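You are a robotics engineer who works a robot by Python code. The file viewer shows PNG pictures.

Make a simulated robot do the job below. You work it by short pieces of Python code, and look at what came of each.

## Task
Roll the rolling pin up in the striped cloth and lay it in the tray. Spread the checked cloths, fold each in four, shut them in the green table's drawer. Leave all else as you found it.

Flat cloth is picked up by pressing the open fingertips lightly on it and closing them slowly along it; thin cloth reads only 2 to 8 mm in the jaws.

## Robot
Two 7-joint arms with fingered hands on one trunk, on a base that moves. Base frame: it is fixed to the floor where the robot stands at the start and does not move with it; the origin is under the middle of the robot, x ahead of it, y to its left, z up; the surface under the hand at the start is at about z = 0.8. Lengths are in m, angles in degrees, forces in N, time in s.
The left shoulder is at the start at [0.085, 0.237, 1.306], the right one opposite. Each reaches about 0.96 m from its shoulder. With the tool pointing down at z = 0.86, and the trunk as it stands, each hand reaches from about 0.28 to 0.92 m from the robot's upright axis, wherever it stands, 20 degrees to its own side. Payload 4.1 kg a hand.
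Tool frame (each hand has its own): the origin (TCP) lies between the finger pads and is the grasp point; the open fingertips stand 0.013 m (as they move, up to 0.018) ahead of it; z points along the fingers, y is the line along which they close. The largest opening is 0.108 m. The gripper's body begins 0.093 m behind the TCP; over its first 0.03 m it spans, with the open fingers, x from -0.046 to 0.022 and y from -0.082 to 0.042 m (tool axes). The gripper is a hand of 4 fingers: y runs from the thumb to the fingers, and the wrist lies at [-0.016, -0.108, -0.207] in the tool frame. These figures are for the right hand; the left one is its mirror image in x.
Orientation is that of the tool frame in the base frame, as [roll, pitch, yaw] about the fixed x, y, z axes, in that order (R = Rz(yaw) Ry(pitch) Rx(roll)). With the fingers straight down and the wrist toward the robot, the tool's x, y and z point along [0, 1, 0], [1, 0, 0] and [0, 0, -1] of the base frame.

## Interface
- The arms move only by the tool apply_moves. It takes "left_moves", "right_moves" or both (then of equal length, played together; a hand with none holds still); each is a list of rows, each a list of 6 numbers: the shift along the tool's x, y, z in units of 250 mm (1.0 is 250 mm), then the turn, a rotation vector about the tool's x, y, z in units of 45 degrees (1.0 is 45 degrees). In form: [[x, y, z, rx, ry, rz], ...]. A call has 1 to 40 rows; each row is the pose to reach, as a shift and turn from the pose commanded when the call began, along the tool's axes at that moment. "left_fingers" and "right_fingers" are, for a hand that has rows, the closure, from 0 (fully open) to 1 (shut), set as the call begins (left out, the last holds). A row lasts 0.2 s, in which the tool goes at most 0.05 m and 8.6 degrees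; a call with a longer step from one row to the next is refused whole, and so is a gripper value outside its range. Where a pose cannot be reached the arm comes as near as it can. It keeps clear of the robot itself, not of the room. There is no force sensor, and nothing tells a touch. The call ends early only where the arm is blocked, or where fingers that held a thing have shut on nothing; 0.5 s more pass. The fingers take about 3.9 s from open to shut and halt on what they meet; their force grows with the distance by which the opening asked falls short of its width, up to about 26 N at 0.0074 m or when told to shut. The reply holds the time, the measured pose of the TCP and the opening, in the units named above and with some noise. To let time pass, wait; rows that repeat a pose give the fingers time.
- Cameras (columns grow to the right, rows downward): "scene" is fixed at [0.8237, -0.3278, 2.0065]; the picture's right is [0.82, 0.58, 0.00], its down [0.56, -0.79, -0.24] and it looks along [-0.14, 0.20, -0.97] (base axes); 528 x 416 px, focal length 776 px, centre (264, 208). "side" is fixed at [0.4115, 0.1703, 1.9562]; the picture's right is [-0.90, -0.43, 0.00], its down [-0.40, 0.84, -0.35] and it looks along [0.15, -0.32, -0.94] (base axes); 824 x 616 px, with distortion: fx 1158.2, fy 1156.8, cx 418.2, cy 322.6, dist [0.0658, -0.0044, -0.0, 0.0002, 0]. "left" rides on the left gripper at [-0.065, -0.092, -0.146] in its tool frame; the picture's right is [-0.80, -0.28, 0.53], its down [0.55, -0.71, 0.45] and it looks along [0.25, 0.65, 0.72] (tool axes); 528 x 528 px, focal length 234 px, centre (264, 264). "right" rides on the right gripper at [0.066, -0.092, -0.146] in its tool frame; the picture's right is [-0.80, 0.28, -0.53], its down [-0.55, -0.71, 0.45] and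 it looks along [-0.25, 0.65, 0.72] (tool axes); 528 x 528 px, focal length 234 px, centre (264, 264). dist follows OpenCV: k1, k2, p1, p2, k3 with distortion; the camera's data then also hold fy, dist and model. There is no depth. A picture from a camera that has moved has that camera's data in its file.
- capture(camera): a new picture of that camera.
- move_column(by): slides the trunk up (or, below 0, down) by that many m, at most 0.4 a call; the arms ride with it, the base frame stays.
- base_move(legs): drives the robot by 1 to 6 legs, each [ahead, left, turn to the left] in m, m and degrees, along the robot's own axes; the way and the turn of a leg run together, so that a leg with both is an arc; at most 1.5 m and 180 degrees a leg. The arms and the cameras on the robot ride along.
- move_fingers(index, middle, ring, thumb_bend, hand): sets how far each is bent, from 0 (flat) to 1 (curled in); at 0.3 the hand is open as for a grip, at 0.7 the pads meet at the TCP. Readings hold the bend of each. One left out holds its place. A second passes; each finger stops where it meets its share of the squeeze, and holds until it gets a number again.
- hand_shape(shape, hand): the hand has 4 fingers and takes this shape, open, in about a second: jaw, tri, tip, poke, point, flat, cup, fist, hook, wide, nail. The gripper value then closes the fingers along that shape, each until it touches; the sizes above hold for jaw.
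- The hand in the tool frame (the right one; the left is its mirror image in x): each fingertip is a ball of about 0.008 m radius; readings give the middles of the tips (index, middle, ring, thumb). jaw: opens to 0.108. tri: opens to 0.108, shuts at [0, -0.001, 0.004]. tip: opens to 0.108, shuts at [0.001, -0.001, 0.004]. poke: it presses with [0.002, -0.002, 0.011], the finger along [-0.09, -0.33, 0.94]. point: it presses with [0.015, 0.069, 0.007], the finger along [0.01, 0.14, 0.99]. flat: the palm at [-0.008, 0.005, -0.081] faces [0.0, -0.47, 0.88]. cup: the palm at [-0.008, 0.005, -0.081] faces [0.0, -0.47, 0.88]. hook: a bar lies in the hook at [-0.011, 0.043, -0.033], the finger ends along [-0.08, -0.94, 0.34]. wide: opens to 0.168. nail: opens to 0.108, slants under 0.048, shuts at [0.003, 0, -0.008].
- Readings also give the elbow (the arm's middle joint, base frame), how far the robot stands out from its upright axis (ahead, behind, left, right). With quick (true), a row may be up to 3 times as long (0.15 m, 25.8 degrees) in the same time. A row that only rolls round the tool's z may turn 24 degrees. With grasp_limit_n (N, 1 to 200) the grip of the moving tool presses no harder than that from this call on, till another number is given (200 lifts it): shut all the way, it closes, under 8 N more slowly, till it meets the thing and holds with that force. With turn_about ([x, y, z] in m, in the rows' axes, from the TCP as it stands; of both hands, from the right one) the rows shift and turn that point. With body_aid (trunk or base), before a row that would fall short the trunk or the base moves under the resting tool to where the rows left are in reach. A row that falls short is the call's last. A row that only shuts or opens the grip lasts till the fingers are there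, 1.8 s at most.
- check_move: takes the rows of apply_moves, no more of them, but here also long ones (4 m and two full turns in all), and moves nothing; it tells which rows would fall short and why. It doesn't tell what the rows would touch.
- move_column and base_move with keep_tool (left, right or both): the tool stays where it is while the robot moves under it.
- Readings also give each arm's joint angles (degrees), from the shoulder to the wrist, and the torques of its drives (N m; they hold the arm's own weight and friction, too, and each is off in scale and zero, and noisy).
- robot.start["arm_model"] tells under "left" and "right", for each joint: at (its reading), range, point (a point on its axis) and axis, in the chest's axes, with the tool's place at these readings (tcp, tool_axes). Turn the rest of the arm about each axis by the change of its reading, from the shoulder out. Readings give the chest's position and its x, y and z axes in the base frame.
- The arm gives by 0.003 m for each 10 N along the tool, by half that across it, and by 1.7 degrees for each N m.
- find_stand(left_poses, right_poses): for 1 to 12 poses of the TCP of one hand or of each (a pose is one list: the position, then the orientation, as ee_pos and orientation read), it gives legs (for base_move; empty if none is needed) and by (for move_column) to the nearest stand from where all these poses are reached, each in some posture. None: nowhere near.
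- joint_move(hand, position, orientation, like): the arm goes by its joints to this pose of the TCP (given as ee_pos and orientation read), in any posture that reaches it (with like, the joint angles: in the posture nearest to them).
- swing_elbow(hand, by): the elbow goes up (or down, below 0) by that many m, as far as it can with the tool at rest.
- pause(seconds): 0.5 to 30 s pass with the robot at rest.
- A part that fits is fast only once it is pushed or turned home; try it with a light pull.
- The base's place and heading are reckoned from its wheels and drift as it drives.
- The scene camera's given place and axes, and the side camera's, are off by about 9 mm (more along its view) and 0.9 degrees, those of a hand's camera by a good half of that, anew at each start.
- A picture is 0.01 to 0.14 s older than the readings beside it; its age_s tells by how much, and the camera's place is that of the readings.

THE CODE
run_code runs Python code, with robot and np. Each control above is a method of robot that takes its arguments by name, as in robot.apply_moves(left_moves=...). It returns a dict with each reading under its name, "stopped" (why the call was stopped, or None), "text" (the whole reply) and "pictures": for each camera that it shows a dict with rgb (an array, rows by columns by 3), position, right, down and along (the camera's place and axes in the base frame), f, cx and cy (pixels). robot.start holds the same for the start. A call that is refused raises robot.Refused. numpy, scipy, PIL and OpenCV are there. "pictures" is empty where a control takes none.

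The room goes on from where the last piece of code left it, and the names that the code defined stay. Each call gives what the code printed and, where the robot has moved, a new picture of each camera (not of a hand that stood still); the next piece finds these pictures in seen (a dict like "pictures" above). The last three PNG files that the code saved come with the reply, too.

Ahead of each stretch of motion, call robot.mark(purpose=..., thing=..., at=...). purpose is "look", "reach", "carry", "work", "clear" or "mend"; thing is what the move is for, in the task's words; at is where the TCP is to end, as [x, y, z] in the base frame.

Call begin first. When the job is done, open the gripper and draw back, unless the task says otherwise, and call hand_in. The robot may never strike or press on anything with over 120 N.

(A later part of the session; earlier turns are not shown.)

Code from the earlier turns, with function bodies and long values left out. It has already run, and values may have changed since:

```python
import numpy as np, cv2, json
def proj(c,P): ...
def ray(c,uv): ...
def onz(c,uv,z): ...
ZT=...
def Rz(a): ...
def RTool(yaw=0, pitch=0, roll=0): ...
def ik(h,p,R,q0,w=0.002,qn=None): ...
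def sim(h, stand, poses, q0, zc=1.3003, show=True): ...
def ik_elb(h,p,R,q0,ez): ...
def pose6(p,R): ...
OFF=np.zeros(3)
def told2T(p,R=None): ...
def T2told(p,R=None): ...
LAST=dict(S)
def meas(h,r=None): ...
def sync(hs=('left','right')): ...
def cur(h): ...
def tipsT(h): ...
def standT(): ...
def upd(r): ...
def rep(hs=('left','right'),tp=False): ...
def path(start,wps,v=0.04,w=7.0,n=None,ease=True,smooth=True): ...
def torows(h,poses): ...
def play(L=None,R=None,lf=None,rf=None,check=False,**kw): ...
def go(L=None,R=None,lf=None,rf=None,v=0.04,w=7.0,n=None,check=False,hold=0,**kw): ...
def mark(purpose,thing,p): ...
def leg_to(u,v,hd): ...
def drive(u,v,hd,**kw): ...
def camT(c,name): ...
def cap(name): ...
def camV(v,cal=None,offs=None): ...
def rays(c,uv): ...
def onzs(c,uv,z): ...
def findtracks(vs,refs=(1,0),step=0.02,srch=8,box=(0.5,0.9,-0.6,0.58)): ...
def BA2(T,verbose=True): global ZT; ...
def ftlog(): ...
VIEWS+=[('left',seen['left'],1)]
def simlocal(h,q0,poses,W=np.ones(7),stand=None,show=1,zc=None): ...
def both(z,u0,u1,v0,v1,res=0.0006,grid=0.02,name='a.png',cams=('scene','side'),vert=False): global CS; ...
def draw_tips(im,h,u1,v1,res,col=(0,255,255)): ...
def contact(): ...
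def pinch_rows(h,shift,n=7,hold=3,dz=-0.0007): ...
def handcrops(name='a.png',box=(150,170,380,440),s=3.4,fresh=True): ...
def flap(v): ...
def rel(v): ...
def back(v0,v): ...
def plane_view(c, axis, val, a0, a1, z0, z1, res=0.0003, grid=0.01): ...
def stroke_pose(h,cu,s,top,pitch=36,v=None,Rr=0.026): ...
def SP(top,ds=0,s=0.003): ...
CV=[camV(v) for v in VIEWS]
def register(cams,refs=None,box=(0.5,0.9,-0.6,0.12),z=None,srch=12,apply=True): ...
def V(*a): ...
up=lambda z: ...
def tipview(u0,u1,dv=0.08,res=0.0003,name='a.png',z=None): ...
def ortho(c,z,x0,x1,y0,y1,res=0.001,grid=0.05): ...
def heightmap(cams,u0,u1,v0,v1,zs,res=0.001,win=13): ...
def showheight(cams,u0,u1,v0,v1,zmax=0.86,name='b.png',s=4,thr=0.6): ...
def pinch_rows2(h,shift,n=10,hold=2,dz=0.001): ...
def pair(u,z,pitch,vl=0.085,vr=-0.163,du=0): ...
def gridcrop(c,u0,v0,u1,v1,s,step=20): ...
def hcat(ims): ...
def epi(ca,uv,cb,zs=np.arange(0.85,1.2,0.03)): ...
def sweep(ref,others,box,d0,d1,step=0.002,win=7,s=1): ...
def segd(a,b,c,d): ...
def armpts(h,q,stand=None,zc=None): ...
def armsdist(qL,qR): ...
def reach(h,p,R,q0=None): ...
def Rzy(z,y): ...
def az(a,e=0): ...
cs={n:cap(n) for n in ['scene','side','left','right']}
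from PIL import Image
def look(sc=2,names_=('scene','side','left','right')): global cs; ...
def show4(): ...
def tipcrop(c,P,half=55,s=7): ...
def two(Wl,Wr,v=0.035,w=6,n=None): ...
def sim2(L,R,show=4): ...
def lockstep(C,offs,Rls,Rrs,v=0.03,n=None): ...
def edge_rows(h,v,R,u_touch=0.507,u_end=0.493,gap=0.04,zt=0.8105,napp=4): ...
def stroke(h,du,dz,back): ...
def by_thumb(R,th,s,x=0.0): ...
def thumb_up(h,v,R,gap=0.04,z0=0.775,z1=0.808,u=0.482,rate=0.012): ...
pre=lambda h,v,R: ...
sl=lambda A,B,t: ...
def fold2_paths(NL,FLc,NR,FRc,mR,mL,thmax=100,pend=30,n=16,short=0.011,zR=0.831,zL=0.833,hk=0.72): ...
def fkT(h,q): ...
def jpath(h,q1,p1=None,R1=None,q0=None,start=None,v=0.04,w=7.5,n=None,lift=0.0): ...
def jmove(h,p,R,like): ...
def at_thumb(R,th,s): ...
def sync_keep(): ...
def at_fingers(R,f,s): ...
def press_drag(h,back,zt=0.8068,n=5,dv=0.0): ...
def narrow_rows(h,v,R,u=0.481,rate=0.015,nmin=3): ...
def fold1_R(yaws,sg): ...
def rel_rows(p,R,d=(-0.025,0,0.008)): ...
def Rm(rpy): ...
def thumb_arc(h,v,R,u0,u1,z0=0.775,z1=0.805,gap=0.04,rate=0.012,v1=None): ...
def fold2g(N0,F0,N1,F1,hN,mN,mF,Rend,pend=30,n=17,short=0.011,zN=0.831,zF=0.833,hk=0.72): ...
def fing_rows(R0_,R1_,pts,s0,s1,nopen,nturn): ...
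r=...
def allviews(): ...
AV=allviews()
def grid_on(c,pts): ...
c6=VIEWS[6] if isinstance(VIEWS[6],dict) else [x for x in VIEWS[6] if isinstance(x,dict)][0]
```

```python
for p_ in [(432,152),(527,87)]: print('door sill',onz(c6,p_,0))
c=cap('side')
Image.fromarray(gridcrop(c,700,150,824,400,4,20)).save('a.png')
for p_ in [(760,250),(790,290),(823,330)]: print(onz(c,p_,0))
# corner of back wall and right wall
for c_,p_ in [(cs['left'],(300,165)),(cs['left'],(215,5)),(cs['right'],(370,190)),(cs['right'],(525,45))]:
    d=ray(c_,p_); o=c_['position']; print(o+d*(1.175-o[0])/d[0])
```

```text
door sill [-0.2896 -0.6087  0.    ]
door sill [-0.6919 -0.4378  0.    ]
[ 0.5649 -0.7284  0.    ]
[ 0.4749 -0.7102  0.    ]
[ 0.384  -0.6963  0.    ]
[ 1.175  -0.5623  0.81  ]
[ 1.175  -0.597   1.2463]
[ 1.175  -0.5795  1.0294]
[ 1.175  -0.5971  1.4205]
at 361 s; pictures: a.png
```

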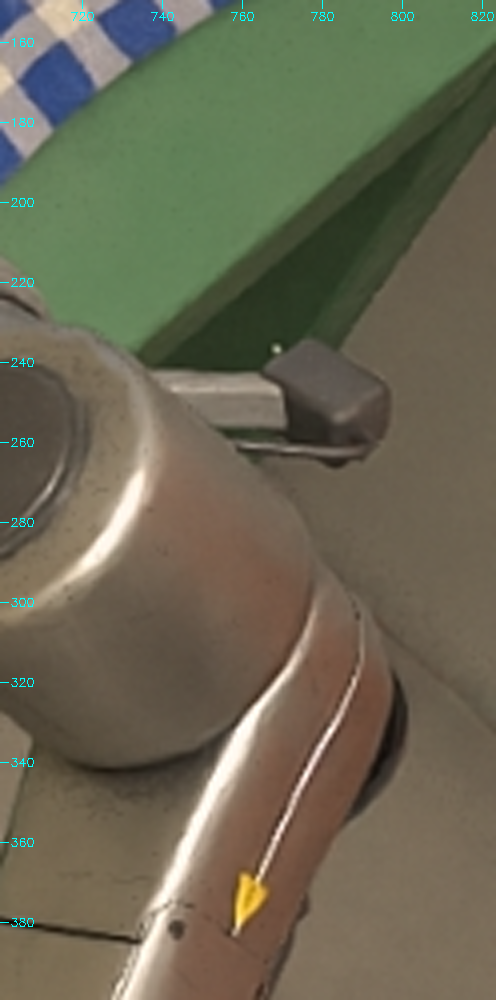

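```python
print(OFF)
for p_ in [(797,309),(823,332)]: print(onz(c,p_,0))
look()
Image.fromarray(np.hstack([ortho(cs[k],ZT,0.46,0.66,-0.42,-0.22,0.0004,0.02) for k in ['side','left','right']])).save('a.png')
```

```text
[-0.005   0.005   0.0504]
[ 0.4416 -0.692   0.    ]
[ 0.3815 -0.6935  0.    ]
at 361 s; pictures: a.png
```

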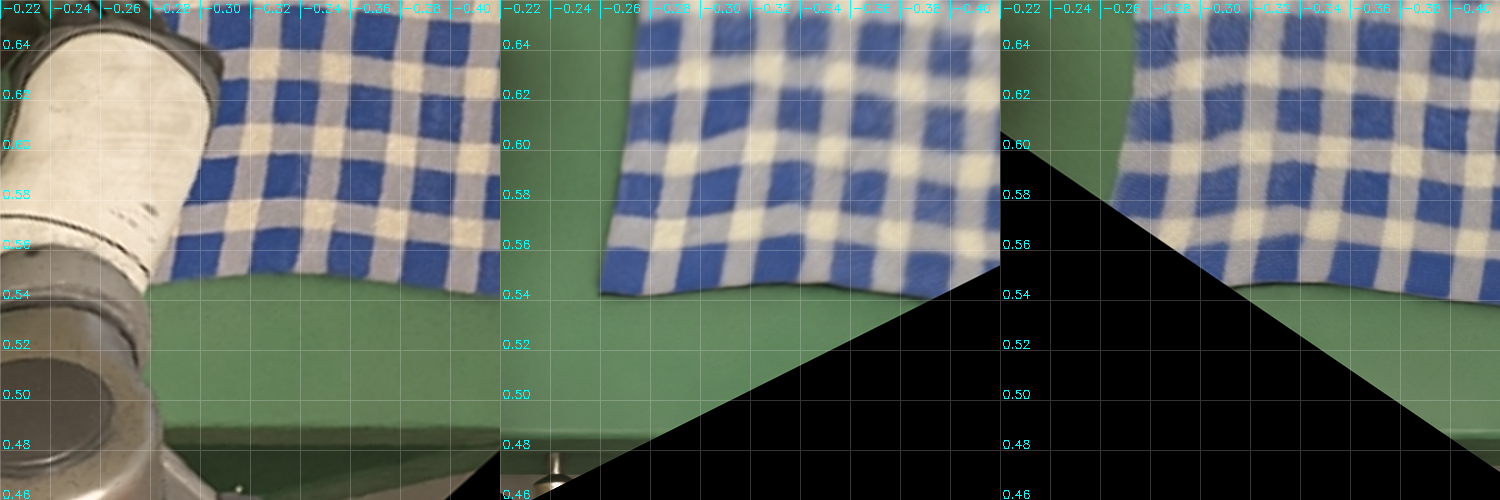

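```python
register([cs['left'],cs['right']],refs=[cs['side']],box=(0.56,0.72,-0.5,-0.29),srch=14)
print(OFF,standT())
mark('reach','blue checked cloth',cur('right')[0])
r=upd(robot.swing_elbow(hand='right',by=-0.10)); print(r['stopped'])
rep(['left','right'])
look()
Image.fromarray(np.hstack([ortho(cs['left'],ZT,0.46,0.66,-0.42,-0.22,0.0004,0.02),ortho(cs['right'],ZT,0.46,0.66,-0.62,-0.42,0.0004,0.02)])).save('a.png')
```

```text
n 114 shift mm [3.9526 1.5716] deg -0.05064671562398525 med res mm 0.31032971143230004
[-0.0007  0.0071 -0.0002] [-0.027  -0.1361  0.7372]
None
t 362.7 stand [-0.027 -0.136  0.637] chest z 1.3008
left p [ 0.5942 -0.2009  0.8753] err mm [-0.2 -0.1  0. ] deg [0. 0. 0.] gap 0.0163 bend [0.65, 0.65, 0.64, 0.64] elb [0.237 0.143 0.966]
   q [26.1, 11.9, -56.5, 94.8, -17.3, -57.2, 55.6] tq [17.1, -2.31, 4.41, 8.28, -1.42, 0.61, 0.04]
right p [ 0.5873 -0.4707  0.8906] err mm [-0.3  0.1 -0.2] deg [ 0.1 -0.1  0. ] gap 0.0124 bend [0.64, 0.64, 0.64, 0.65] elb [ 0.095 -0.477  0.933]
   q [2.4, 15.4, 2.6, 113.6, 23.9, -56.9, -7.3] tq [7.52, 4.44, 3.19, 6.87, -1.07, 1.13, -0.07]
at 363 s; pictures: scene, side, a.png
```

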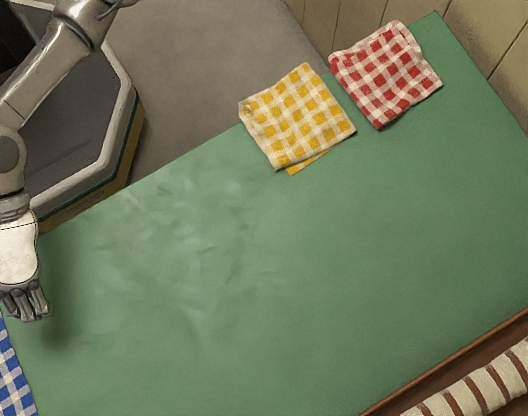

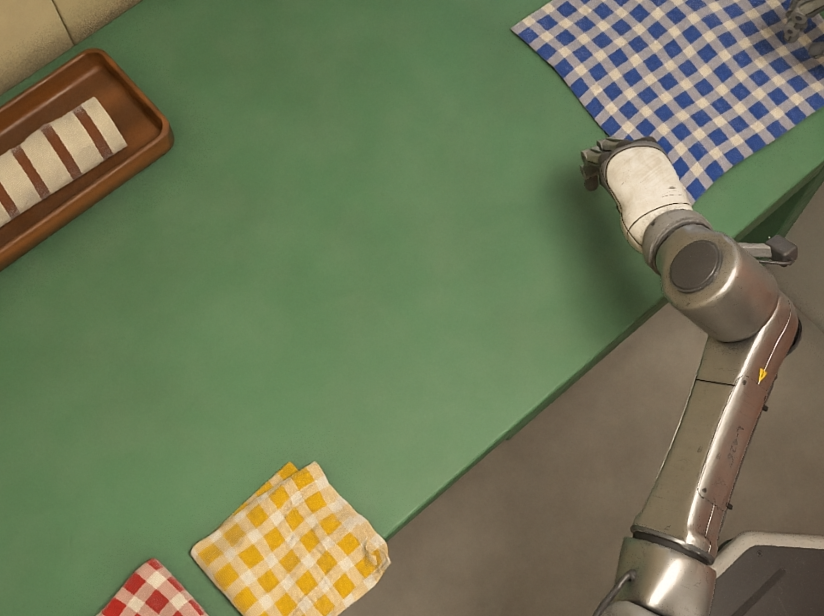

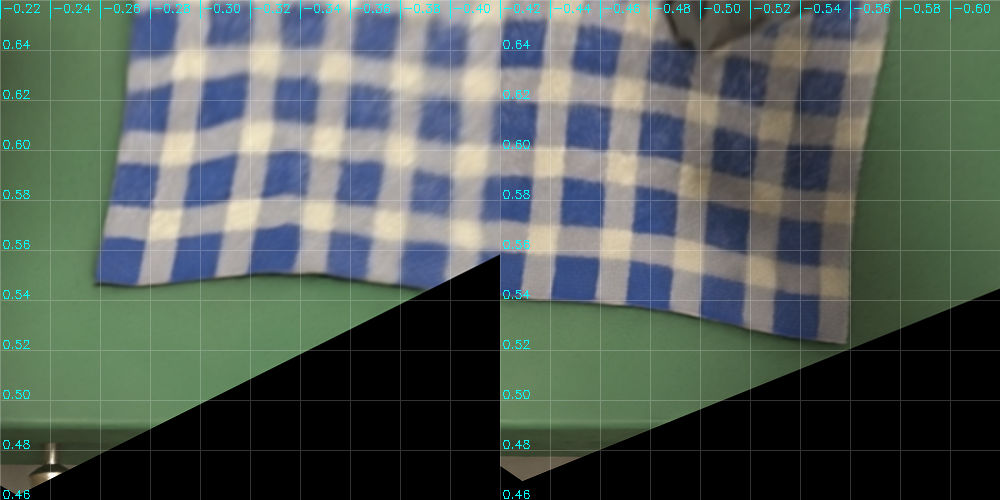

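```python
TPL=RTool(-22,22); TPR=RTool(3,22)
tl=V(0.590,-0.282,0.8085); tr=V(0.568,-0.539,0.8085)
sL=LAST['left_finger_gap']/2+0.008; sR=0.0158
pL=at_thumb(TPL,tl,0.0155); pR=at_thumb(TPR,tr,0.016)
L,R=two([(pL+V(0,0.01,0.03),TPL),(pL,TPL)],[(pR+V(0,0.01,0.03),TPR),(pR,TPR)],v=0.025)
print(len(L)); sim2(L,R,show=2)
r=play(L=L,R=R,check=True)
if 'every row is in reach' in r['text']:
    mark('reach','blue checked cloth',L[-1][0])
    r=play(L=L,R=R)
    rep(['left','right'],True); print(tipsT('left')[3],tipsT('right')[3])
```

```text
7
0 [ 0.596 -0.212  0.875] err 0.000 [ 28  10 -57  92 -17 -56  56] elb [0.239 0.132 0.97 ]
2 [ 0.6   -0.251  0.866] err 0.000 [ 29   5 -58  85 -19 -54  57] elb [0.246 0.099 0.973]
4 [ 0.602 -0.281  0.84 ] err 0.000 [ 30   1 -59  77 -22 -50  61] elb [0.246 0.071 0.974]
6 [ 0.602 -0.287  0.817] err 0.000 [ 30   0 -59  72 -25 -46  63] elb [0.241 0.062 0.973]
0 [ 0.586 -0.48   0.887] err 0.000 [  3  16   4 112  24 -56  -7] elb [ 0.095 -0.479  0.934]
2 [ 0.583 -0.512  0.868] err 0.000 [  1  15   6 109  22 -53  -7] elb [ 0.087 -0.477  0.932]
4 [ 0.582 -0.533  0.838] err 0.000 [  1  14   8 105  21 -48  -8] elb [ 0.082 -0.469  0.93 ]
6 [ 0.582 -0.538  0.817] err 0.000 [  1  14   7 102  22 -45  -9] elb [ 0.08 -0.47  0.93]
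min arm dist 0.26
every row is in reach
left fingertips at the last pose, as now bent (base frame): [[0.443, -0.525, 0.819], [0.457, -0.511, 0.819], [0.468, -0.499, 0.823], [0.429, -0.498, 0.808]]
right fingertips at the last pose, as now bent (base frame): [[0.338, -0.729, 0.818], [0.332, -0.746, 0.818], [0.325, -0.762, 0.823], [0.308, -0.726, 0.808]]
t 364.6 stand [-0.027 -0.136  0.737] chest z 1.3011
left p [ 0.6013 -0.2865  0.8188] err mm [-1.   0.5  1.7] deg [ 0.1 -0.1  0.3] gap 0.0166 bend [0.65, 0.65, 0.64, 0.64] elb [0.242 0.064 0.969]
   q [28.7, 0.4, -59.1, 73.2, -25.8, -47.5, 63.4] tq [16.22, -5.39, 3.24, 6.08, -0.88, 0.5, 0.13]
   tips [[-0.0093, 0.0147, 0.0043], [0.0107, 0.0154, 0.0039], [0.0265, 0.0157, 0.0], [0.0001, -0.0141, 0.002]] z [0.8203 0.821  0.8248 0.8116]
right p [ 0.5808 -0.5384  0.8192] err mm [-0.9 -0.1  1.9] deg [ 0.1 -0.4 -0.2] gap 0.0129 bend [0.64, 0.64, 0.64, 0.65] elb [ 0.077 -0.472  0.93 ]
   q [-0.2, 14.2, 6.8, 102.5, 22.2, -44.5, -8.6] tq [6.42, 4.1, 2.37, 5.54, -1.05, 0.74, -0.16]
   tips [[0.0077, 0.0141, 0.0042], [-0.01, 0.0154, 0.0048], [-0.0279, 0.0152, -0.0006], [0.0003, -0.014, 0.0032]] z [0.8207 0.8206 0.8255 0.8109]
[ 0.5899 -0.2818  0.8116] [ 0.569  -0.5387  0.8109]
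at 365 s; pictures: scene, right, left, side
```

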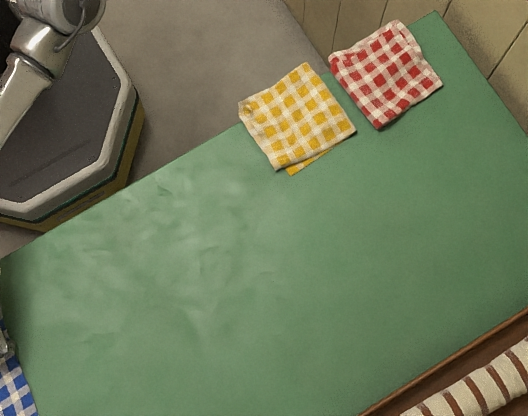

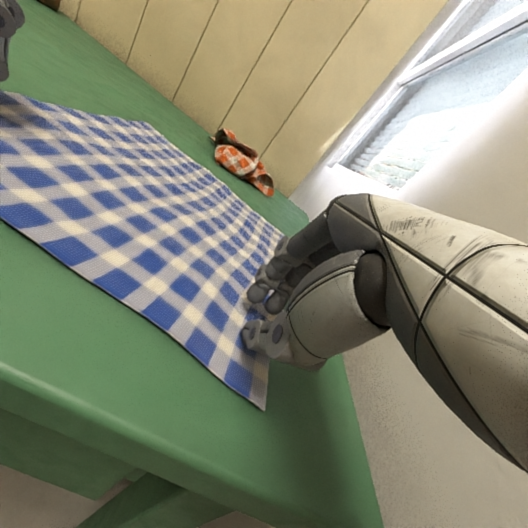

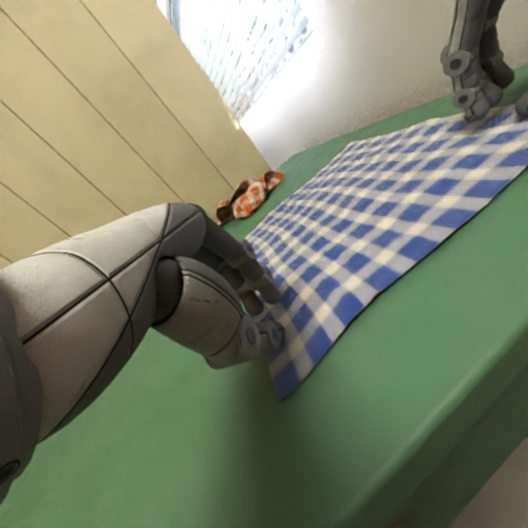

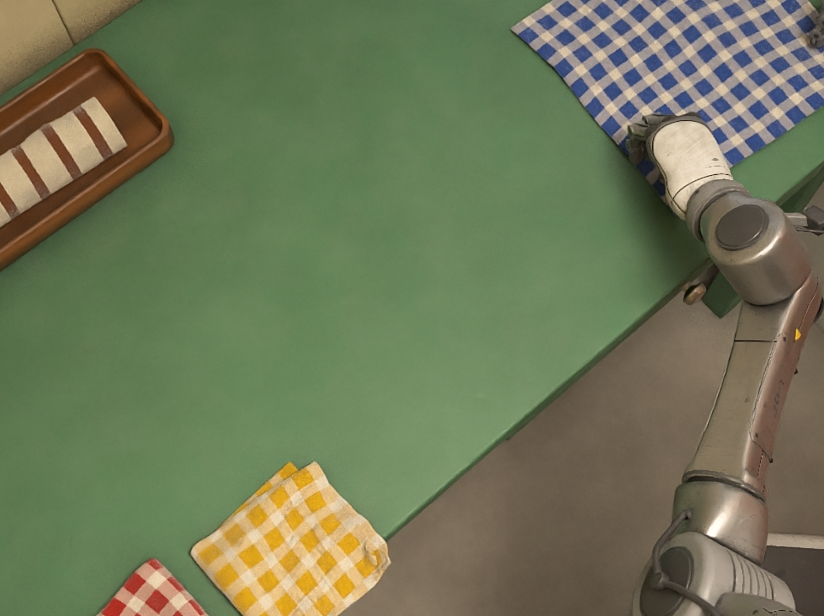

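```python
pl,Rl=cur('left'); pr,Rr=cur('right'); c0=(pl+pr)/2; o0=(pl-pr)/2
o1=o0+V(-0.011,0.0005,0)
C=[c0,c0+V(-0.008,0.11,0),c0+V(-0.028,0.21,0),c0+V(-0.073,0.245,0)]
L,R=lockstep(C,[o0,(o0*0.6+o1*0.4),(o0*0.2+o1*0.8),o1],[Rl,sl(Rl,RTool(-16,22),.4),sl(Rl,RTool(-16,22),.8),RTool(-16,22)],[Rr,sl(Rr,RTool(14,22),.4),sl(Rr,RTool(14,22),.8),RTool(14,22)],v=0.025)
# keep the thumbs, not the TCPs, on the planned track
L=[(p+(Rl[:,1]-R_[:,1])*(-0.0155),R_) for p,R_ in L]; R=[(p+(Rr[:,1]-R_[:,1])*(-0.0155),R_) for p,R_ in R]
print(len(L),np.round(L[-1][0]-L[-1][1][:,1]*0.0145,3),np.round(R[-1][0]-R[-1][1][:,1]*0.0145,3)); sim2(L,R,show=4)
r=play(L=L,R=R,check=True)
if 'every row is in reach' in r['text']:
    mark('work','blue checked cloth',L[-1][0])
    r=play(L=L,R=R)
    rep(['left','right'],True); print(tipsT('left')[3],tipsT('right')[3])
    look()
    Image.fromarray(np.hstack([ortho(cs[k],ZT,0.42,0.82,-0.46,0.06,0.0007,0.02) for k in ['side','scene']])).save('a.png')
    Image.fromarray(np.hstack([ortho(cs['left'],ZT,0.43,0.58,-0.15,0.03,0.0003,0.01),ortho(cs['right'],ZT,0.43,0.58,-0.35,-0.17,0.0003,0.01)])).save('b.png')
```

```text
13 [ 0.506 -0.036  0.812] [ 0.506 -0.294  0.812]
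0 [ 0.602 -0.274  0.817] err 0.000 [ 29   1 -59  73 -24 -46  63] elb [0.238 0.073 0.97 ]
4 [ 0.591 -0.181  0.817] err 0.000 [ 23  12 -57  87 -22 -48  60] elb [0.213 0.151 0.959]
8 [ 0.571 -0.087  0.817] err 0.000 [ 17  23 -54  97 -21 -47  60] elb [0.176 0.226 0.962]
12 [ 0.519 -0.04   0.817] err 0.000 [  9  29 -53 106 -24 -47  61] elb [0.121 0.267 0.962]
0 [ 0.582 -0.525  0.817] err 0.000 [  0  13   6 102  21 -45  -8] elb [ 0.079 -0.466  0.929]
4 [ 0.578 -0.432  0.817] err 0.000 [  0   5   1 106  12 -47  -8] elb [ 0.074 -0.41   0.919]
8 [ 0.566 -0.338  0.817] err 0.000 [ -2  -3  -6 107   4 -47  -8] elb [ 0.062 -0.354  0.917]
12 [ 0.519 -0.291  0.817] err 0.000 [ -9  -6 -11 113   1 -47 -10] elb [ 0.017 -0.327  0.92 ]
min arm dist 0.26
every row is in reach
left fingertips at the last pose, as now bent (base frame): [[0.465, -0.264, 0.819], [0.477, -0.249, 0.819], [0.487, -0.236, 0.823], [0.449, -0.24, 0.81]]
right fingertips at the last pose, as now bent (base frame): [[0.378, -0.474, 0.818], [0.375, -0.491, 0.818], [0.371, -0.509, 0.823], [0.349, -0.477, 0.809]]
t 367.7 stand [-0.027 -0.136  0.737] chest z 1.3015
left p [ 0.5187 -0.0402  0.8198] err mm [-0.1 -0.2  2.7] deg [-0.2 -0.1 -0.3] gap 0.0163 bend [0.65, 0.65, 0.64, 0.64] elb [0.121 0.269 0.962]
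   q [8.2, 29.5, -52.7, 107.4, -24.6, -47.3, 60.8] tq [7.94, 4.89, 2.5, 5.61, -0.34, -0.07, -0.04]
   tips [[-0.0093, 0.0147, 0.0043], [0.0107, 0.0154, 0.0039], [0.0265, 0.0157, 0.0], [0.0005, -0.0163, 0.0025]] z [0.8214 0.822  0.8256 0.8113]
right p [ 0.5196 -0.2909  0.8198] err mm [0.3 0.1 2.5] deg [-0.1  0.1 -0.1] gap 0.012 bend [0.64, 0.64, 0.64, 0.66] elb [ 0.029 -0.44   0.923]
   q [-6.5, 11.9, -26.2, 111.6, -8.8, -43.6, 19.3] tq [3.44, 0.01, 0.81, 5.35, -0.61, 0.1, -0.07]
   tips [[0.0077, 0.0141, 0.0042], [-0.01, 0.0154, 0.0048], [-0.0279, 0.0152, -0.0006], [-0.0002, -0.0146, 0.0047]] z [0.8211 0.8211 0.8261 0.81  ]
[ 0.5053 -0.0358  0.8113] [ 0.5082 -0.294   0.81  ]
at 368 s; pictures: scene, right, left, side, a.png, b.png
```

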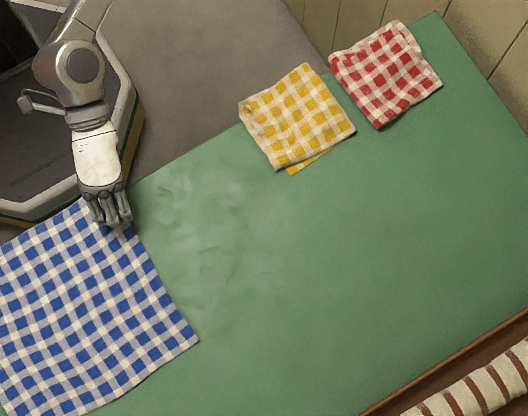

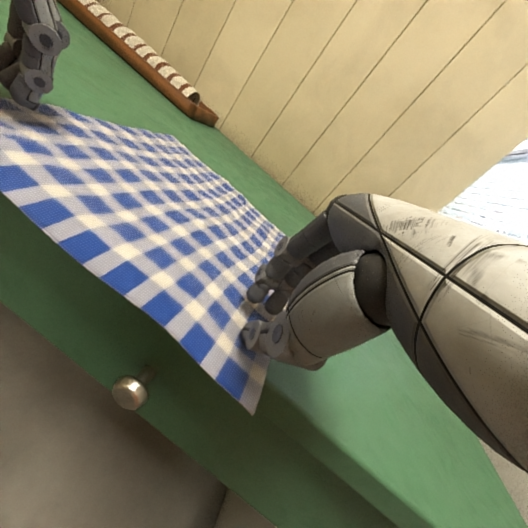

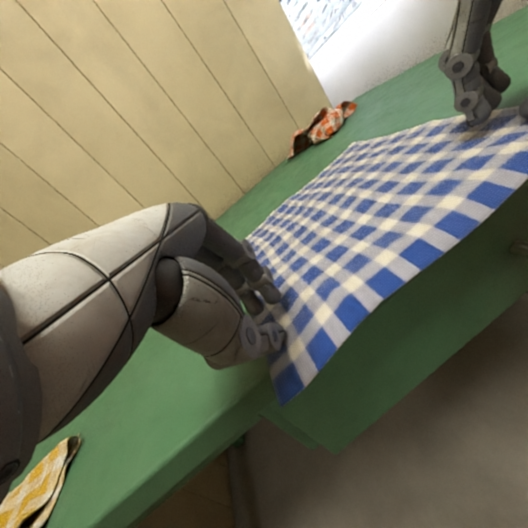

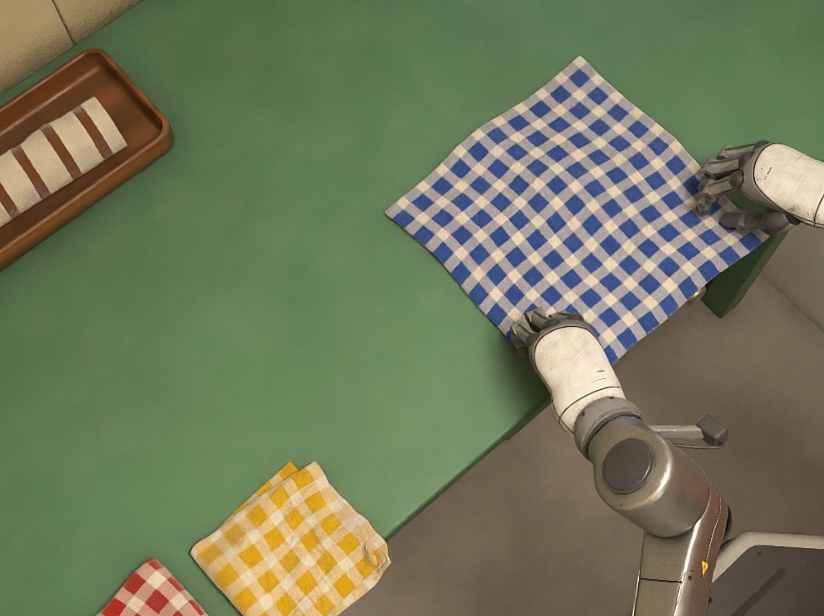

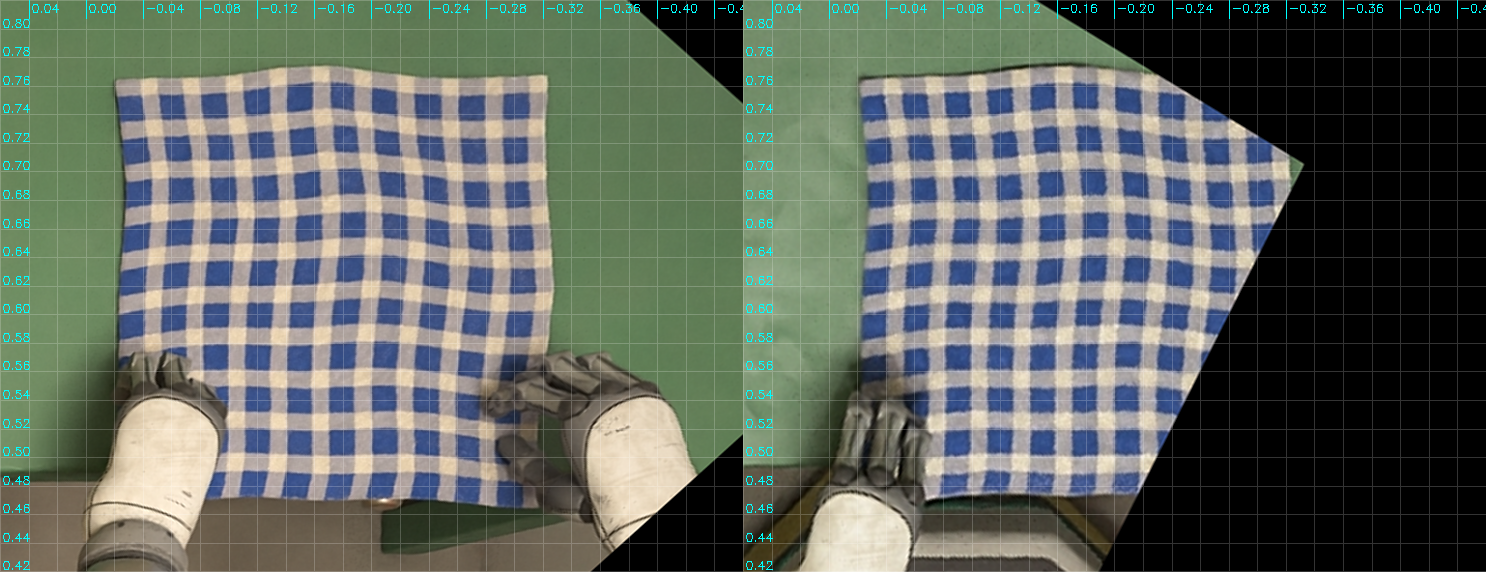

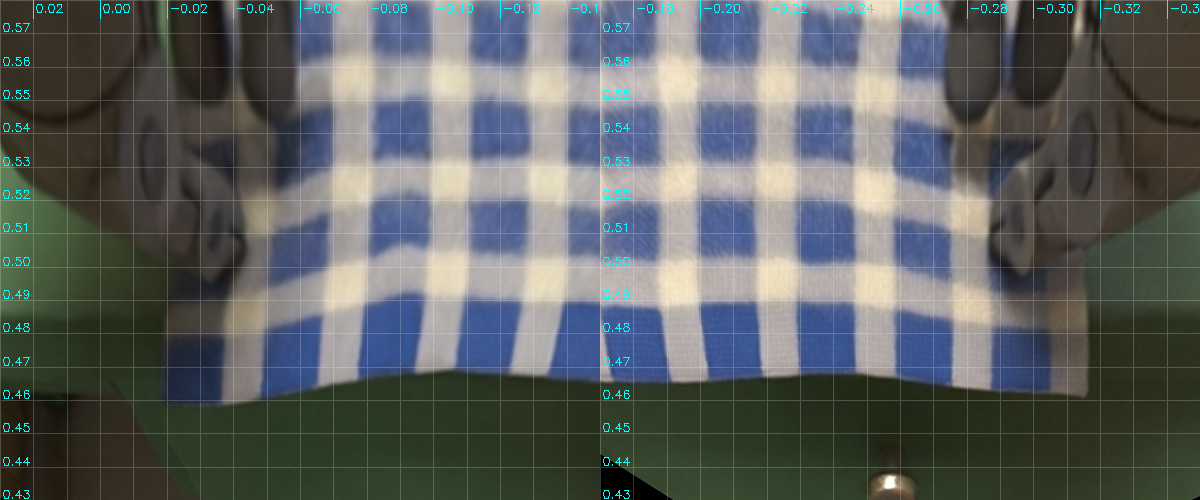

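```python
def to_overhang(h,G,v,n=11,u=0.481):
    p,R=cur(h); th=p-R[:,1]*0.0155+R[:,2]*0.003
    W=[(by_thumb(sl(R,G,0.12),V(th[0]-0.004,th[1],0.826),0.018),sl(R,G,0.12)),
       (by_thumb(sl(R,G,0.55),V(0.455,(th[1]+v)/2,0.822),0.024),sl(R,G,0.55)),
       (by_thumb(sl(R,G,0.85),V(0.440,v,0.795),0.028),sl(R,G,0.85)),
       (by_thumb(G,V(0.452,v,0.773),0.028),G),
       (by_thumb(G,V(u,v,0.774),0.028),G)]
    return path((p,R),W,v=0.022,w=6.5,n=n)
for yl,yr in [(-18,20),(-22,26)]:
    GL=RTool(yl,60,-3); GR=RTool(yr,60,3)
    L=to_overhang('left',GL,-0.039,n=13); R=to_overhang('right',GR,-0.295,n=13)
    sim2(L,R,show=2)
for k,(p_,R_) in enumerate(R):
    s=min(0.028,0.0155+0.014*0.2*(k+1)); print(k,np.round(p_-R_[:,1]*s+R_[:,2]*0.003,3),np.round(p_+R_[:,1]*s+R_[:,2]*0.004,3))
```

```text
0 [ 0.518 -0.04   0.825] err 0.000 [  9  29 -53 107 -25 -47  61] elb [0.116 0.267 0.962]
2 [ 0.507 -0.041  0.839] err 0.000 [  3  28 -49 107 -37 -37  65] elb [0.076 0.261 0.952]
4 [ 0.479 -0.042  0.84 ] err 0.000 [ -8  22 -40 104 -58 -22  74] elb [0.004 0.228 0.939]
6 [ 0.46  -0.043  0.835] err 0.000 [-24 -17  -1  97 -87  29  68] elb [-0.069 -0.014  0.95 ]
8 [ 0.455 -0.043  0.812] err 0.000 [-23 -21   3  88 -70  41  47] elb [-0.056 -0.035  0.954]
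10 [ 0.475 -0.042  0.799] err 0.000 [-17 -21   7  81 -64  45  40] elb [-0.027 -0.032  0.947]
12 [ 0.492 -0.042  0.8  ] err 0.000 [-15 -21   8  79 -64  44  41] elb [-0.013 -0.028  0.943]
0 [ 0.519 -0.291  0.825] err 0.000 [ -7  12 -26 112  -9 -42  19] elb [ 0.026 -0.443  0.923]
2 [ 0.508 -0.29   0.839] err 0.000 [-11  12 -25 113 -10 -31  19] elb [-0.005 -0.444  0.926]
4 [ 0.479 -0.29   0.84 ] err 0.000 [-18  12 -24 113 -11 -16  17] elb [-0.051 -0.44   0.934]
6 [ 0.46  -0.29   0.835] err 0.000 [-22  11 -23 108 -10   0  15] elb [-0.077 -0.434  0.94 ]
8 [ 0.455 -0.291  0.812] err 0.000 [-21  11 -22  99  -8  18  12] elb [-0.074 -0.43   0.938]
10 [ 0.475 -0.291  0.799] err 0.000 [-17  10 -22  91  -6  26  11] elb [-0.047 -0.429  0.931]
12 [ 0.492 -0.291  0.8  ] err 0.000 [-15  10 -21  90  -5  25  11] elb [-0.031 -0.429  0.928]
min arm dist 0.261
0 [ 0.518 -0.04   0.825] err 0.000 [  9  29 -53 107 -25 -46  61] elb [0.116 0.268 0.962]
2 [ 0.507 -0.041  0.839] err 0.000 [  3  28 -49 107 -36 -36  65] elb [0.077 0.264 0.954]
4 [ 0.479 -0.042  0.84 ] err 0.000 [ -8  23 -40 104 -56 -20  73] elb [0.005 0.232 0.94 ]
6 [ 0.46  -0.043  0.835] err 0.000 [-22  -6 -10  97 -79  21  69] elb [-0.073  0.05   0.936]
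8 [ 0.454 -0.044  0.812] err 0.000 [-22 -13  -3  88 -64  37  48] elb [-0.062  0.008  0.942]
10 [ 0.475 -0.043  0.799] err 0.000 [-17 -14   1  81 -59  43  41] elb [-0.032  0.007  0.935]
12 [ 0.492 -0.043  0.8  ] err 0.000 [-14 -14   1  79 -59  42  42] elb [-0.017  0.01   0.932]
0 [ 0.519 -0.291  0.826] err 0.000 [ -7  12 -26 112  -8 -42  19] elb [ 0.026 -0.444  0.924]
2 [ 0.507 -0.29   0.839] err 0.000 [-11  14 -26 113  -8 -31  18] elb [-0.002 -0.455  0.928]
4 [ 0.479 -0.29   0.84 ] err 0.000 [-17  15 -26 113  -7 -16  17] elb [-0.044 -0.462  0.937]
6 [ 0.46  -0.289  0.835] err 0.000 [-20  17 -26 109  -5   1  14] elb [-0.065 -0.468  0.944]
8 [ 0.454 -0.29   0.813] err 0.000 [-19  17 -26  99  -3  18  12] elb [-0.06  -0.473  0.944]
10 [ 0.474 -0.29   0.799] err 0.000 [-15  17 -27  91  -1  27  11] elb [-0.03  -0.475  0.937]
12 [ 0.491 -0.29   0.8  ] err 0.000 [-12  17 -27  89   0  26  12] elb [-0.014 -0.475  0.934]
min arm dist 0.261
0 [ 0.504 -0.295  0.815] [ 0.537 -0.286  0.829]
1 [ 0.499 -0.295  0.825] [ 0.536 -0.285  0.843]
2 [ 0.489 -0.295  0.824] [ 0.529 -0.283  0.848]
3 [ 0.474 -0.296  0.822] [ 0.516 -0.282  0.852]
4 [ 0.46  -0.296  0.82 ] [ 0.501 -0.281  0.855]
5 [ 0.451 -0.296  0.819] [ 0.49  -0.281  0.857]
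6 [ 0.444 -0.295  0.812] [ 0.48  -0.281  0.853]
7 [ 0.44  -0.295  0.801] [ 0.473 -0.281  0.845]
8 [ 0.442 -0.295  0.788] [ 0.471 -0.282  0.834]
9 [ 0.449 -0.295  0.774] [ 0.476 -0.282  0.822]
10 [ 0.464 -0.295  0.773] [ 0.49  -0.282  0.821]
11 [ 0.476 -0.295  0.774] [ 0.502 -0.282  0.822]
12 [ 0.481 -0.295  0.774] [ 0.507 -0.282  0.822]
at 368 s; pictures: none, as the robot has not moved
```

```python
def to_overhang(h,G,v,n=13,u=0.481,yaws=None,p0=22,roll=0):
    p,R=cur(h); th=p-R[:,1]*0.0155+R[:,2]*0.003
    Rs=[sl(R,G,t) for t in (0.12,0.55,0.85)] if yaws is None else [RTool(y,p0+(60-p0)*t,roll*t) for y,t in zip(yaws,(0.08,0.5,0.85))]
    W=[(by_thumb(Rs[0],V(th[0]-0.004,th[1],0.826),0.018),Rs[0]),
       (by_thumb(Rs[1],V(0.455,(th[1]+v)/2,0.822),0.024),Rs[1]),
       (by_thumb(Rs[2],V(0.440,v,0.795),0.028),Rs[2]),
       (by_thumb(G,V(0.452,v,0.773),0.028),G),
       (by_thumb(G,V(u,v,0.774),0.028),G)]
    return path((p,R),W,v=0.022,w=6.5,n=n)
for yaws,yl in [((-22,-36,-32),-26),((-22,-40,-34),-22)]:
    GL=RTool(yl,60,-3)
    L=to_overhang('left',GL,-0.039,n=14,yaws=yaws,roll=-3)
    sim2(L,None,show=2)
```

```text
0 [ 0.518 -0.041  0.826] err 0.000 [ 10  30 -53 107 -23 -45  60] elb [0.121 0.275 0.966]
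2 [ 0.509 -0.043  0.838] err 0.000 [  7  34 -52 108 -26 -34  60] elb [0.105 0.294 0.973]
4 [ 0.485 -0.046  0.84 ] err 0.000 [  0  33 -47 106 -34 -18  61] elb [0.061 0.292 0.967]
6 [ 0.465 -0.047  0.839] err 0.000 [ -7  27 -38 102 -41   0  59] elb [0.009 0.261 0.951]
8 [ 0.453 -0.047  0.825] err 0.000 [-16  12 -25  95 -42  19  47] elb [-0.046  0.17   0.931]
10 [ 0.46  -0.044  0.8  ] err 0.000 [-18   1 -17  86 -38  32  34] elb [-0.049  0.098  0.926]
12 [ 0.486 -0.044  0.799] err 0.000 [-14   0 -15  82 -37  33  32] elb [-0.026  0.091  0.922]
13 [ 0.491 -0.044  0.8  ] err 0.000 [-13   0 -15  82 -37  32  33] elb [-0.02   0.091  0.921]
min arm dist 0.257
0 [ 0.518 -0.041  0.827] err 0.000 [ 10  31 -53 108 -23 -45  60] elb [0.121 0.276 0.967]
2 [ 0.507 -0.044  0.838] err 0.000 [  7  34 -52 108 -26 -31  60] elb [0.104 0.298 0.976]
4 [ 0.482 -0.047  0.84 ] err 0.000 [  1  34 -47 106 -33 -14  60] elb [0.064 0.3   0.972]
6 [ 0.463 -0.048  0.838] err 0.000 [ -7  28 -38 101 -37   4  56] elb [0.013 0.266 0.954]
8 [ 0.452 -0.047  0.82 ] err 0.000 [-15  13 -26  93 -38  22  43] elb [-0.042  0.173  0.931]
10 [ 0.459 -0.043  0.801] err 0.000 [-19   0 -18  87 -35  30  30] elb [-0.056  0.091  0.928]
12 [ 0.485 -0.043  0.799] err 0.000 [-16  -3 -15  83 -34  30  27] elb [-0.034  0.074  0.924]
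13 [ 0.492 -0.043  0.8  ] err 0.000 [-15  -3 -15  83 -34  30  27] elb [-0.028  0.074  0.923]
min arm dist 0.257
at 368 s; pictures: none, as the robot has not moved
```

```python
mark('reach','blue checked cloth',V(0.491,-0.042,0.80))
r=upd(robot.swing_elbow(hand='left',by=-0.036)); print(r['stopped']); rep(['left'])
GL=RTool(-18,60,-3); GR=RTool(24,60,3)
L=to_overhang('left',GL,-0.039,n=13,yaws=(-18,-24,-21),roll=-3); R=to_overhang('right',GR,-0.295,n=13,yaws=(17,27,26),roll=3)
sim2(L,R,show=2)
r=play(L=L,R=R,check=True)
```

```text
None
t 368.7 stand [-0.027 -0.136  0.737] chest z 1.3009
left p [ 0.5186 -0.04    0.8201] err mm [-0.1  0.   3. ] deg [-0.2 -0.  -0.3] gap 0.0152 bend [0.65, 0.65, 0.64, 0.65] elb [0.069 0.203 0.93 ]
   q [0.0, 18.0, -40.1, 108.2, -19.1, -44.9, 39.1] tq [4.89, 1.13, 2.0, 5.53, -0.61, -0.17, -0.03]
0 [ 0.518 -0.04   0.825] err 0.000 [  1  18 -40 108 -19 -44  39] elb [0.068 0.204 0.931]
2 [ 0.505 -0.042  0.838] err 0.000 [ -3  19 -39 109 -22 -34  39] elb [0.038 0.212 0.932]
4 [ 0.476 -0.044  0.84 ] err 0.000 [-11  18 -36 108 -29 -17  39] elb [-0.015  0.2    0.932]
6 [ 0.459 -0.044  0.834] err 0.000 [-18   9 -28 103 -34   2  36] elb [-0.062  0.145  0.931]
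8 [ 0.454 -0.044  0.814] err 0.000 [-22  -1 -20  94 -33  21  27] elb [-0.075  0.08   0.933]
10 [ 0.474 -0.042  0.799] err 0.000 [-19  -5 -15  86 -30  29  21] elb [-0.051  0.055  0.929]
12 [ 0.492 -0.042  0.8  ] err 0.000 [-16  -5 -15  84 -30  28  22] elb [-0.035  0.057  0.926]
0 [ 0.519 -0.291  0.826] err 0.000 [ -6  13 -26 112  -7 -43  19] elb [ 0.029 -0.448  0.924]
2 [ 0.507 -0.289  0.838] err 0.000 [ -9  17 -27 114  -4 -32  17] elb [ 0.008 -0.475  0.931]
4 [ 0.479 -0.288  0.84 ] err 0.000 [-14  22 -28 114  -1 -18  15] elb [-0.026 -0.501  0.944]
6 [ 0.46  -0.288  0.836] err 0.000 [-18  22 -28 110   0  -1  12] elb [-0.05  -0.503  0.95 ]
8 [ 0.453 -0.289  0.816] err 0.000 [-19  20 -28 101   2  17   8] elb [-0.058 -0.486  0.946]
10 [ 0.473 -0.291  0.799] err 0.000 [-15  17 -27  93   4  26   6] elb [-0.035 -0.472  0.937]
12 [ 0.491 -0.291  0.8  ] err 0.000 [-13  17 -27  91   4  25   7] elb [-0.018 -0.471  0.934]
min arm dist 0.261
every row is in reach
left fingertips at the last pose, as now bent (base frame): [[0.435, -0.253, 0.811], [0.448, -0.239, 0.81], [0.458, -0.225, 0.813], [0.429, -0.236, 0.784]]
right fingertips at the last pose, as now bent (base frame): [[0.347, -0.459, 0.81], [0.348, -0.477, 0.81], [0.345, -0.495, 0.813], [0.329, -0.467, 0.783]]
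at 369 s; pictures: scene, right, side
```

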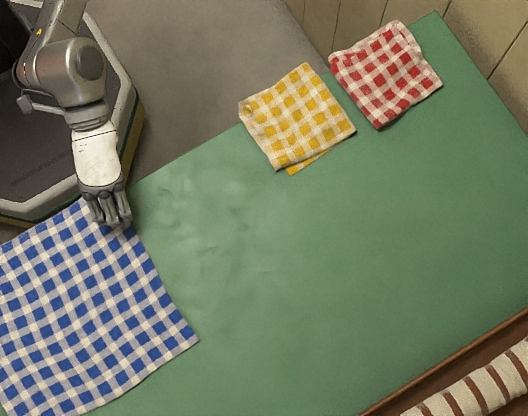

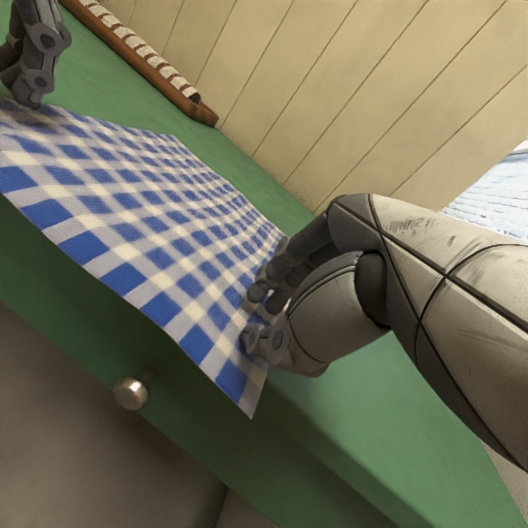

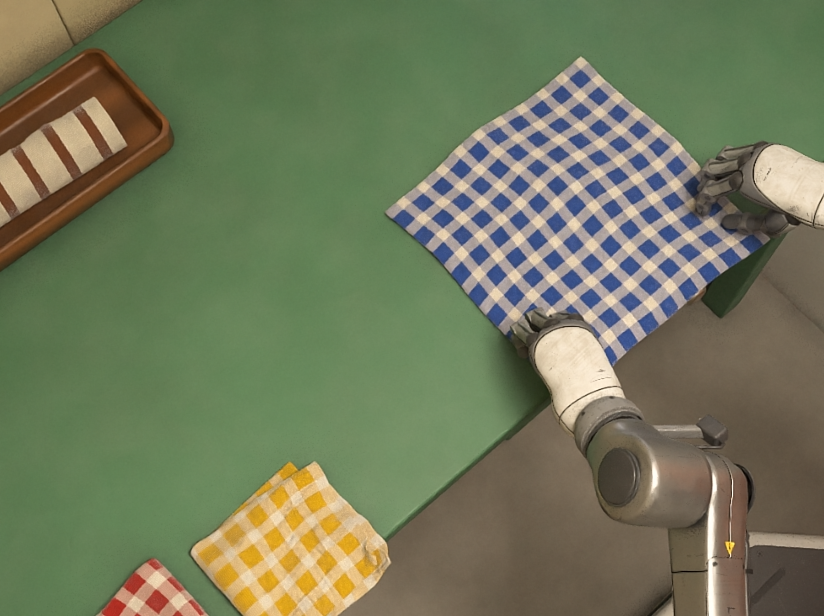

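```python
GL=RTool(-24,60,-3); GR=RTool(22,60,3)
L=to_overhang('left',GL,-0.039,n=13,yaws=(-20,-32,-29),roll=-3); R=to_overhang('right',GR,-0.295,n=13,yaws=(16,25,24),roll=3)
sim2(L,R,show=4)
r=play(L=L,R=R,check=True)
if 'every row is in reach' in r['text']:
    mark('reach','blue checked cloth',L[-1][0])
    r=play(L=L,R=R,lf=0.63,rf=0.63,grasp_limit_n=12)
    rep(['left','right'],True); print(tipsT('left')[3],tipsT('right')[3])
    look()
    Image.fromarray(np.hstack([ortho(cs[k],ZT,0.42,0.60,-0.38,0.04,0.0006,0.02) for k in ['side','scene']])).save('a.png')
    Image.fromarray(np.hstack([cs['left']['rgb'][200:440,160:460],cs['right']['rgb'][200:440,68:368]])).resize((1500,600),Image.LANCZOS).save('c.png')
```

```text
0 [ 0.518 -0.041  0.826] err 0.000 [  1  19 -41 108 -18 -44  38] elb [0.069 0.208 0.932]
4 [ 0.479 -0.046  0.84 ] err 0.000 [ -7  24 -39 109 -20 -17  37] elb [0.013 0.241 0.942]
8 [ 0.453 -0.045  0.816] err 0.000 [-18  10 -27  96 -23  18  25] elb [-0.056  0.154  0.931]
12 [ 0.491 -0.043  0.8  ] err 0.000 [-13   4 -22  85 -20  26  20] elb [-0.024  0.114  0.921]
0 [ 0.519 -0.291  0.826] err 0.000 [ -6  13 -26 112  -8 -43  19] elb [ 0.028 -0.446  0.923]
4 [ 0.478 -0.288  0.84 ] err 0.000 [-15  20 -27 114  -3 -18  15] elb [-0.032 -0.489  0.941]
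8 [ 0.453 -0.29   0.815] err 0.000 [-20  17 -26 101  -1  16   9] elb [-0.064 -0.469  0.943]
12 [ 0.492 -0.291  0.8  ] err 0.000 [-14  14 -25  91   2  24   7] elb [-0.025 -0.455  0.931]
min arm dist 0.261
every row is in reach
left fingertips at the last pose, as now bent (base frame): [[0.433, -0.254, 0.811], [0.447, -0.242, 0.81], [0.458, -0.228, 0.813], [0.429, -0.236, 0.784]]
right fingertips at the last pose, as now bent (base frame): [[0.347, -0.46, 0.81], [0.347, -0.478, 0.81], [0.344, -0.496, 0.813], [0.329, -0.468, 0.783]]
t 372.3 stand [-0.027 -0.136  0.737] chest z 1.3009
left p [ 0.4909 -0.0434  0.7999] err mm [-0.6  0.1  0.2] deg [-0.1 -0.  -0.1] gap 0.0419 bend [0.55, 0.55, 0.55, 0.55] elb [-0.024  0.117  0.922]
   q [-14.4, 4.0, -22.4, 86.3, -18.8, 26.4, 18.5] tq [4.55, -1.11, 0.39, 8.89, -0.77, 1.21, 0.0]
   tips [[-0.0088, 0.0283, 0.0042], [0.0099, 0.0281, 0.0047], [0.0271, 0.0279, 0.0], [0.002, -0.028, 0.0028]] z [0.8226 0.8216 0.8233 0.7742]
right p [ 0.4914 -0.2907  0.7996] err mm [-0.2  0.2 -0.1] deg [ 0.1  0.1 -0.1] gap 0.0384 bend [0.55, 0.55, 0.55, 0.56] elb [-0.026 -0.454  0.931]
   q [-14.4, 14.2, -25.4, 91.3, 1.8, 24.5, 6.9] tq [2.95, 0.83, 2.06, 6.69, -1.13, 1.3, -0.12]
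   tips [[0.0091, 0.027, 0.0054], [-0.0103, 0.0286, 0.0058], [-0.0276, 0.0278, 0.001], [-0.002, -0.0297, 0.0031]] z [0.8205 0.8212 0.8224 0.7723]
[ 0.4812 -0.0371  0.7742] [ 0.4809 -0.2968  0.7723]
at 372 s; pictures: scene, right, left, side, a.png, c.png
```

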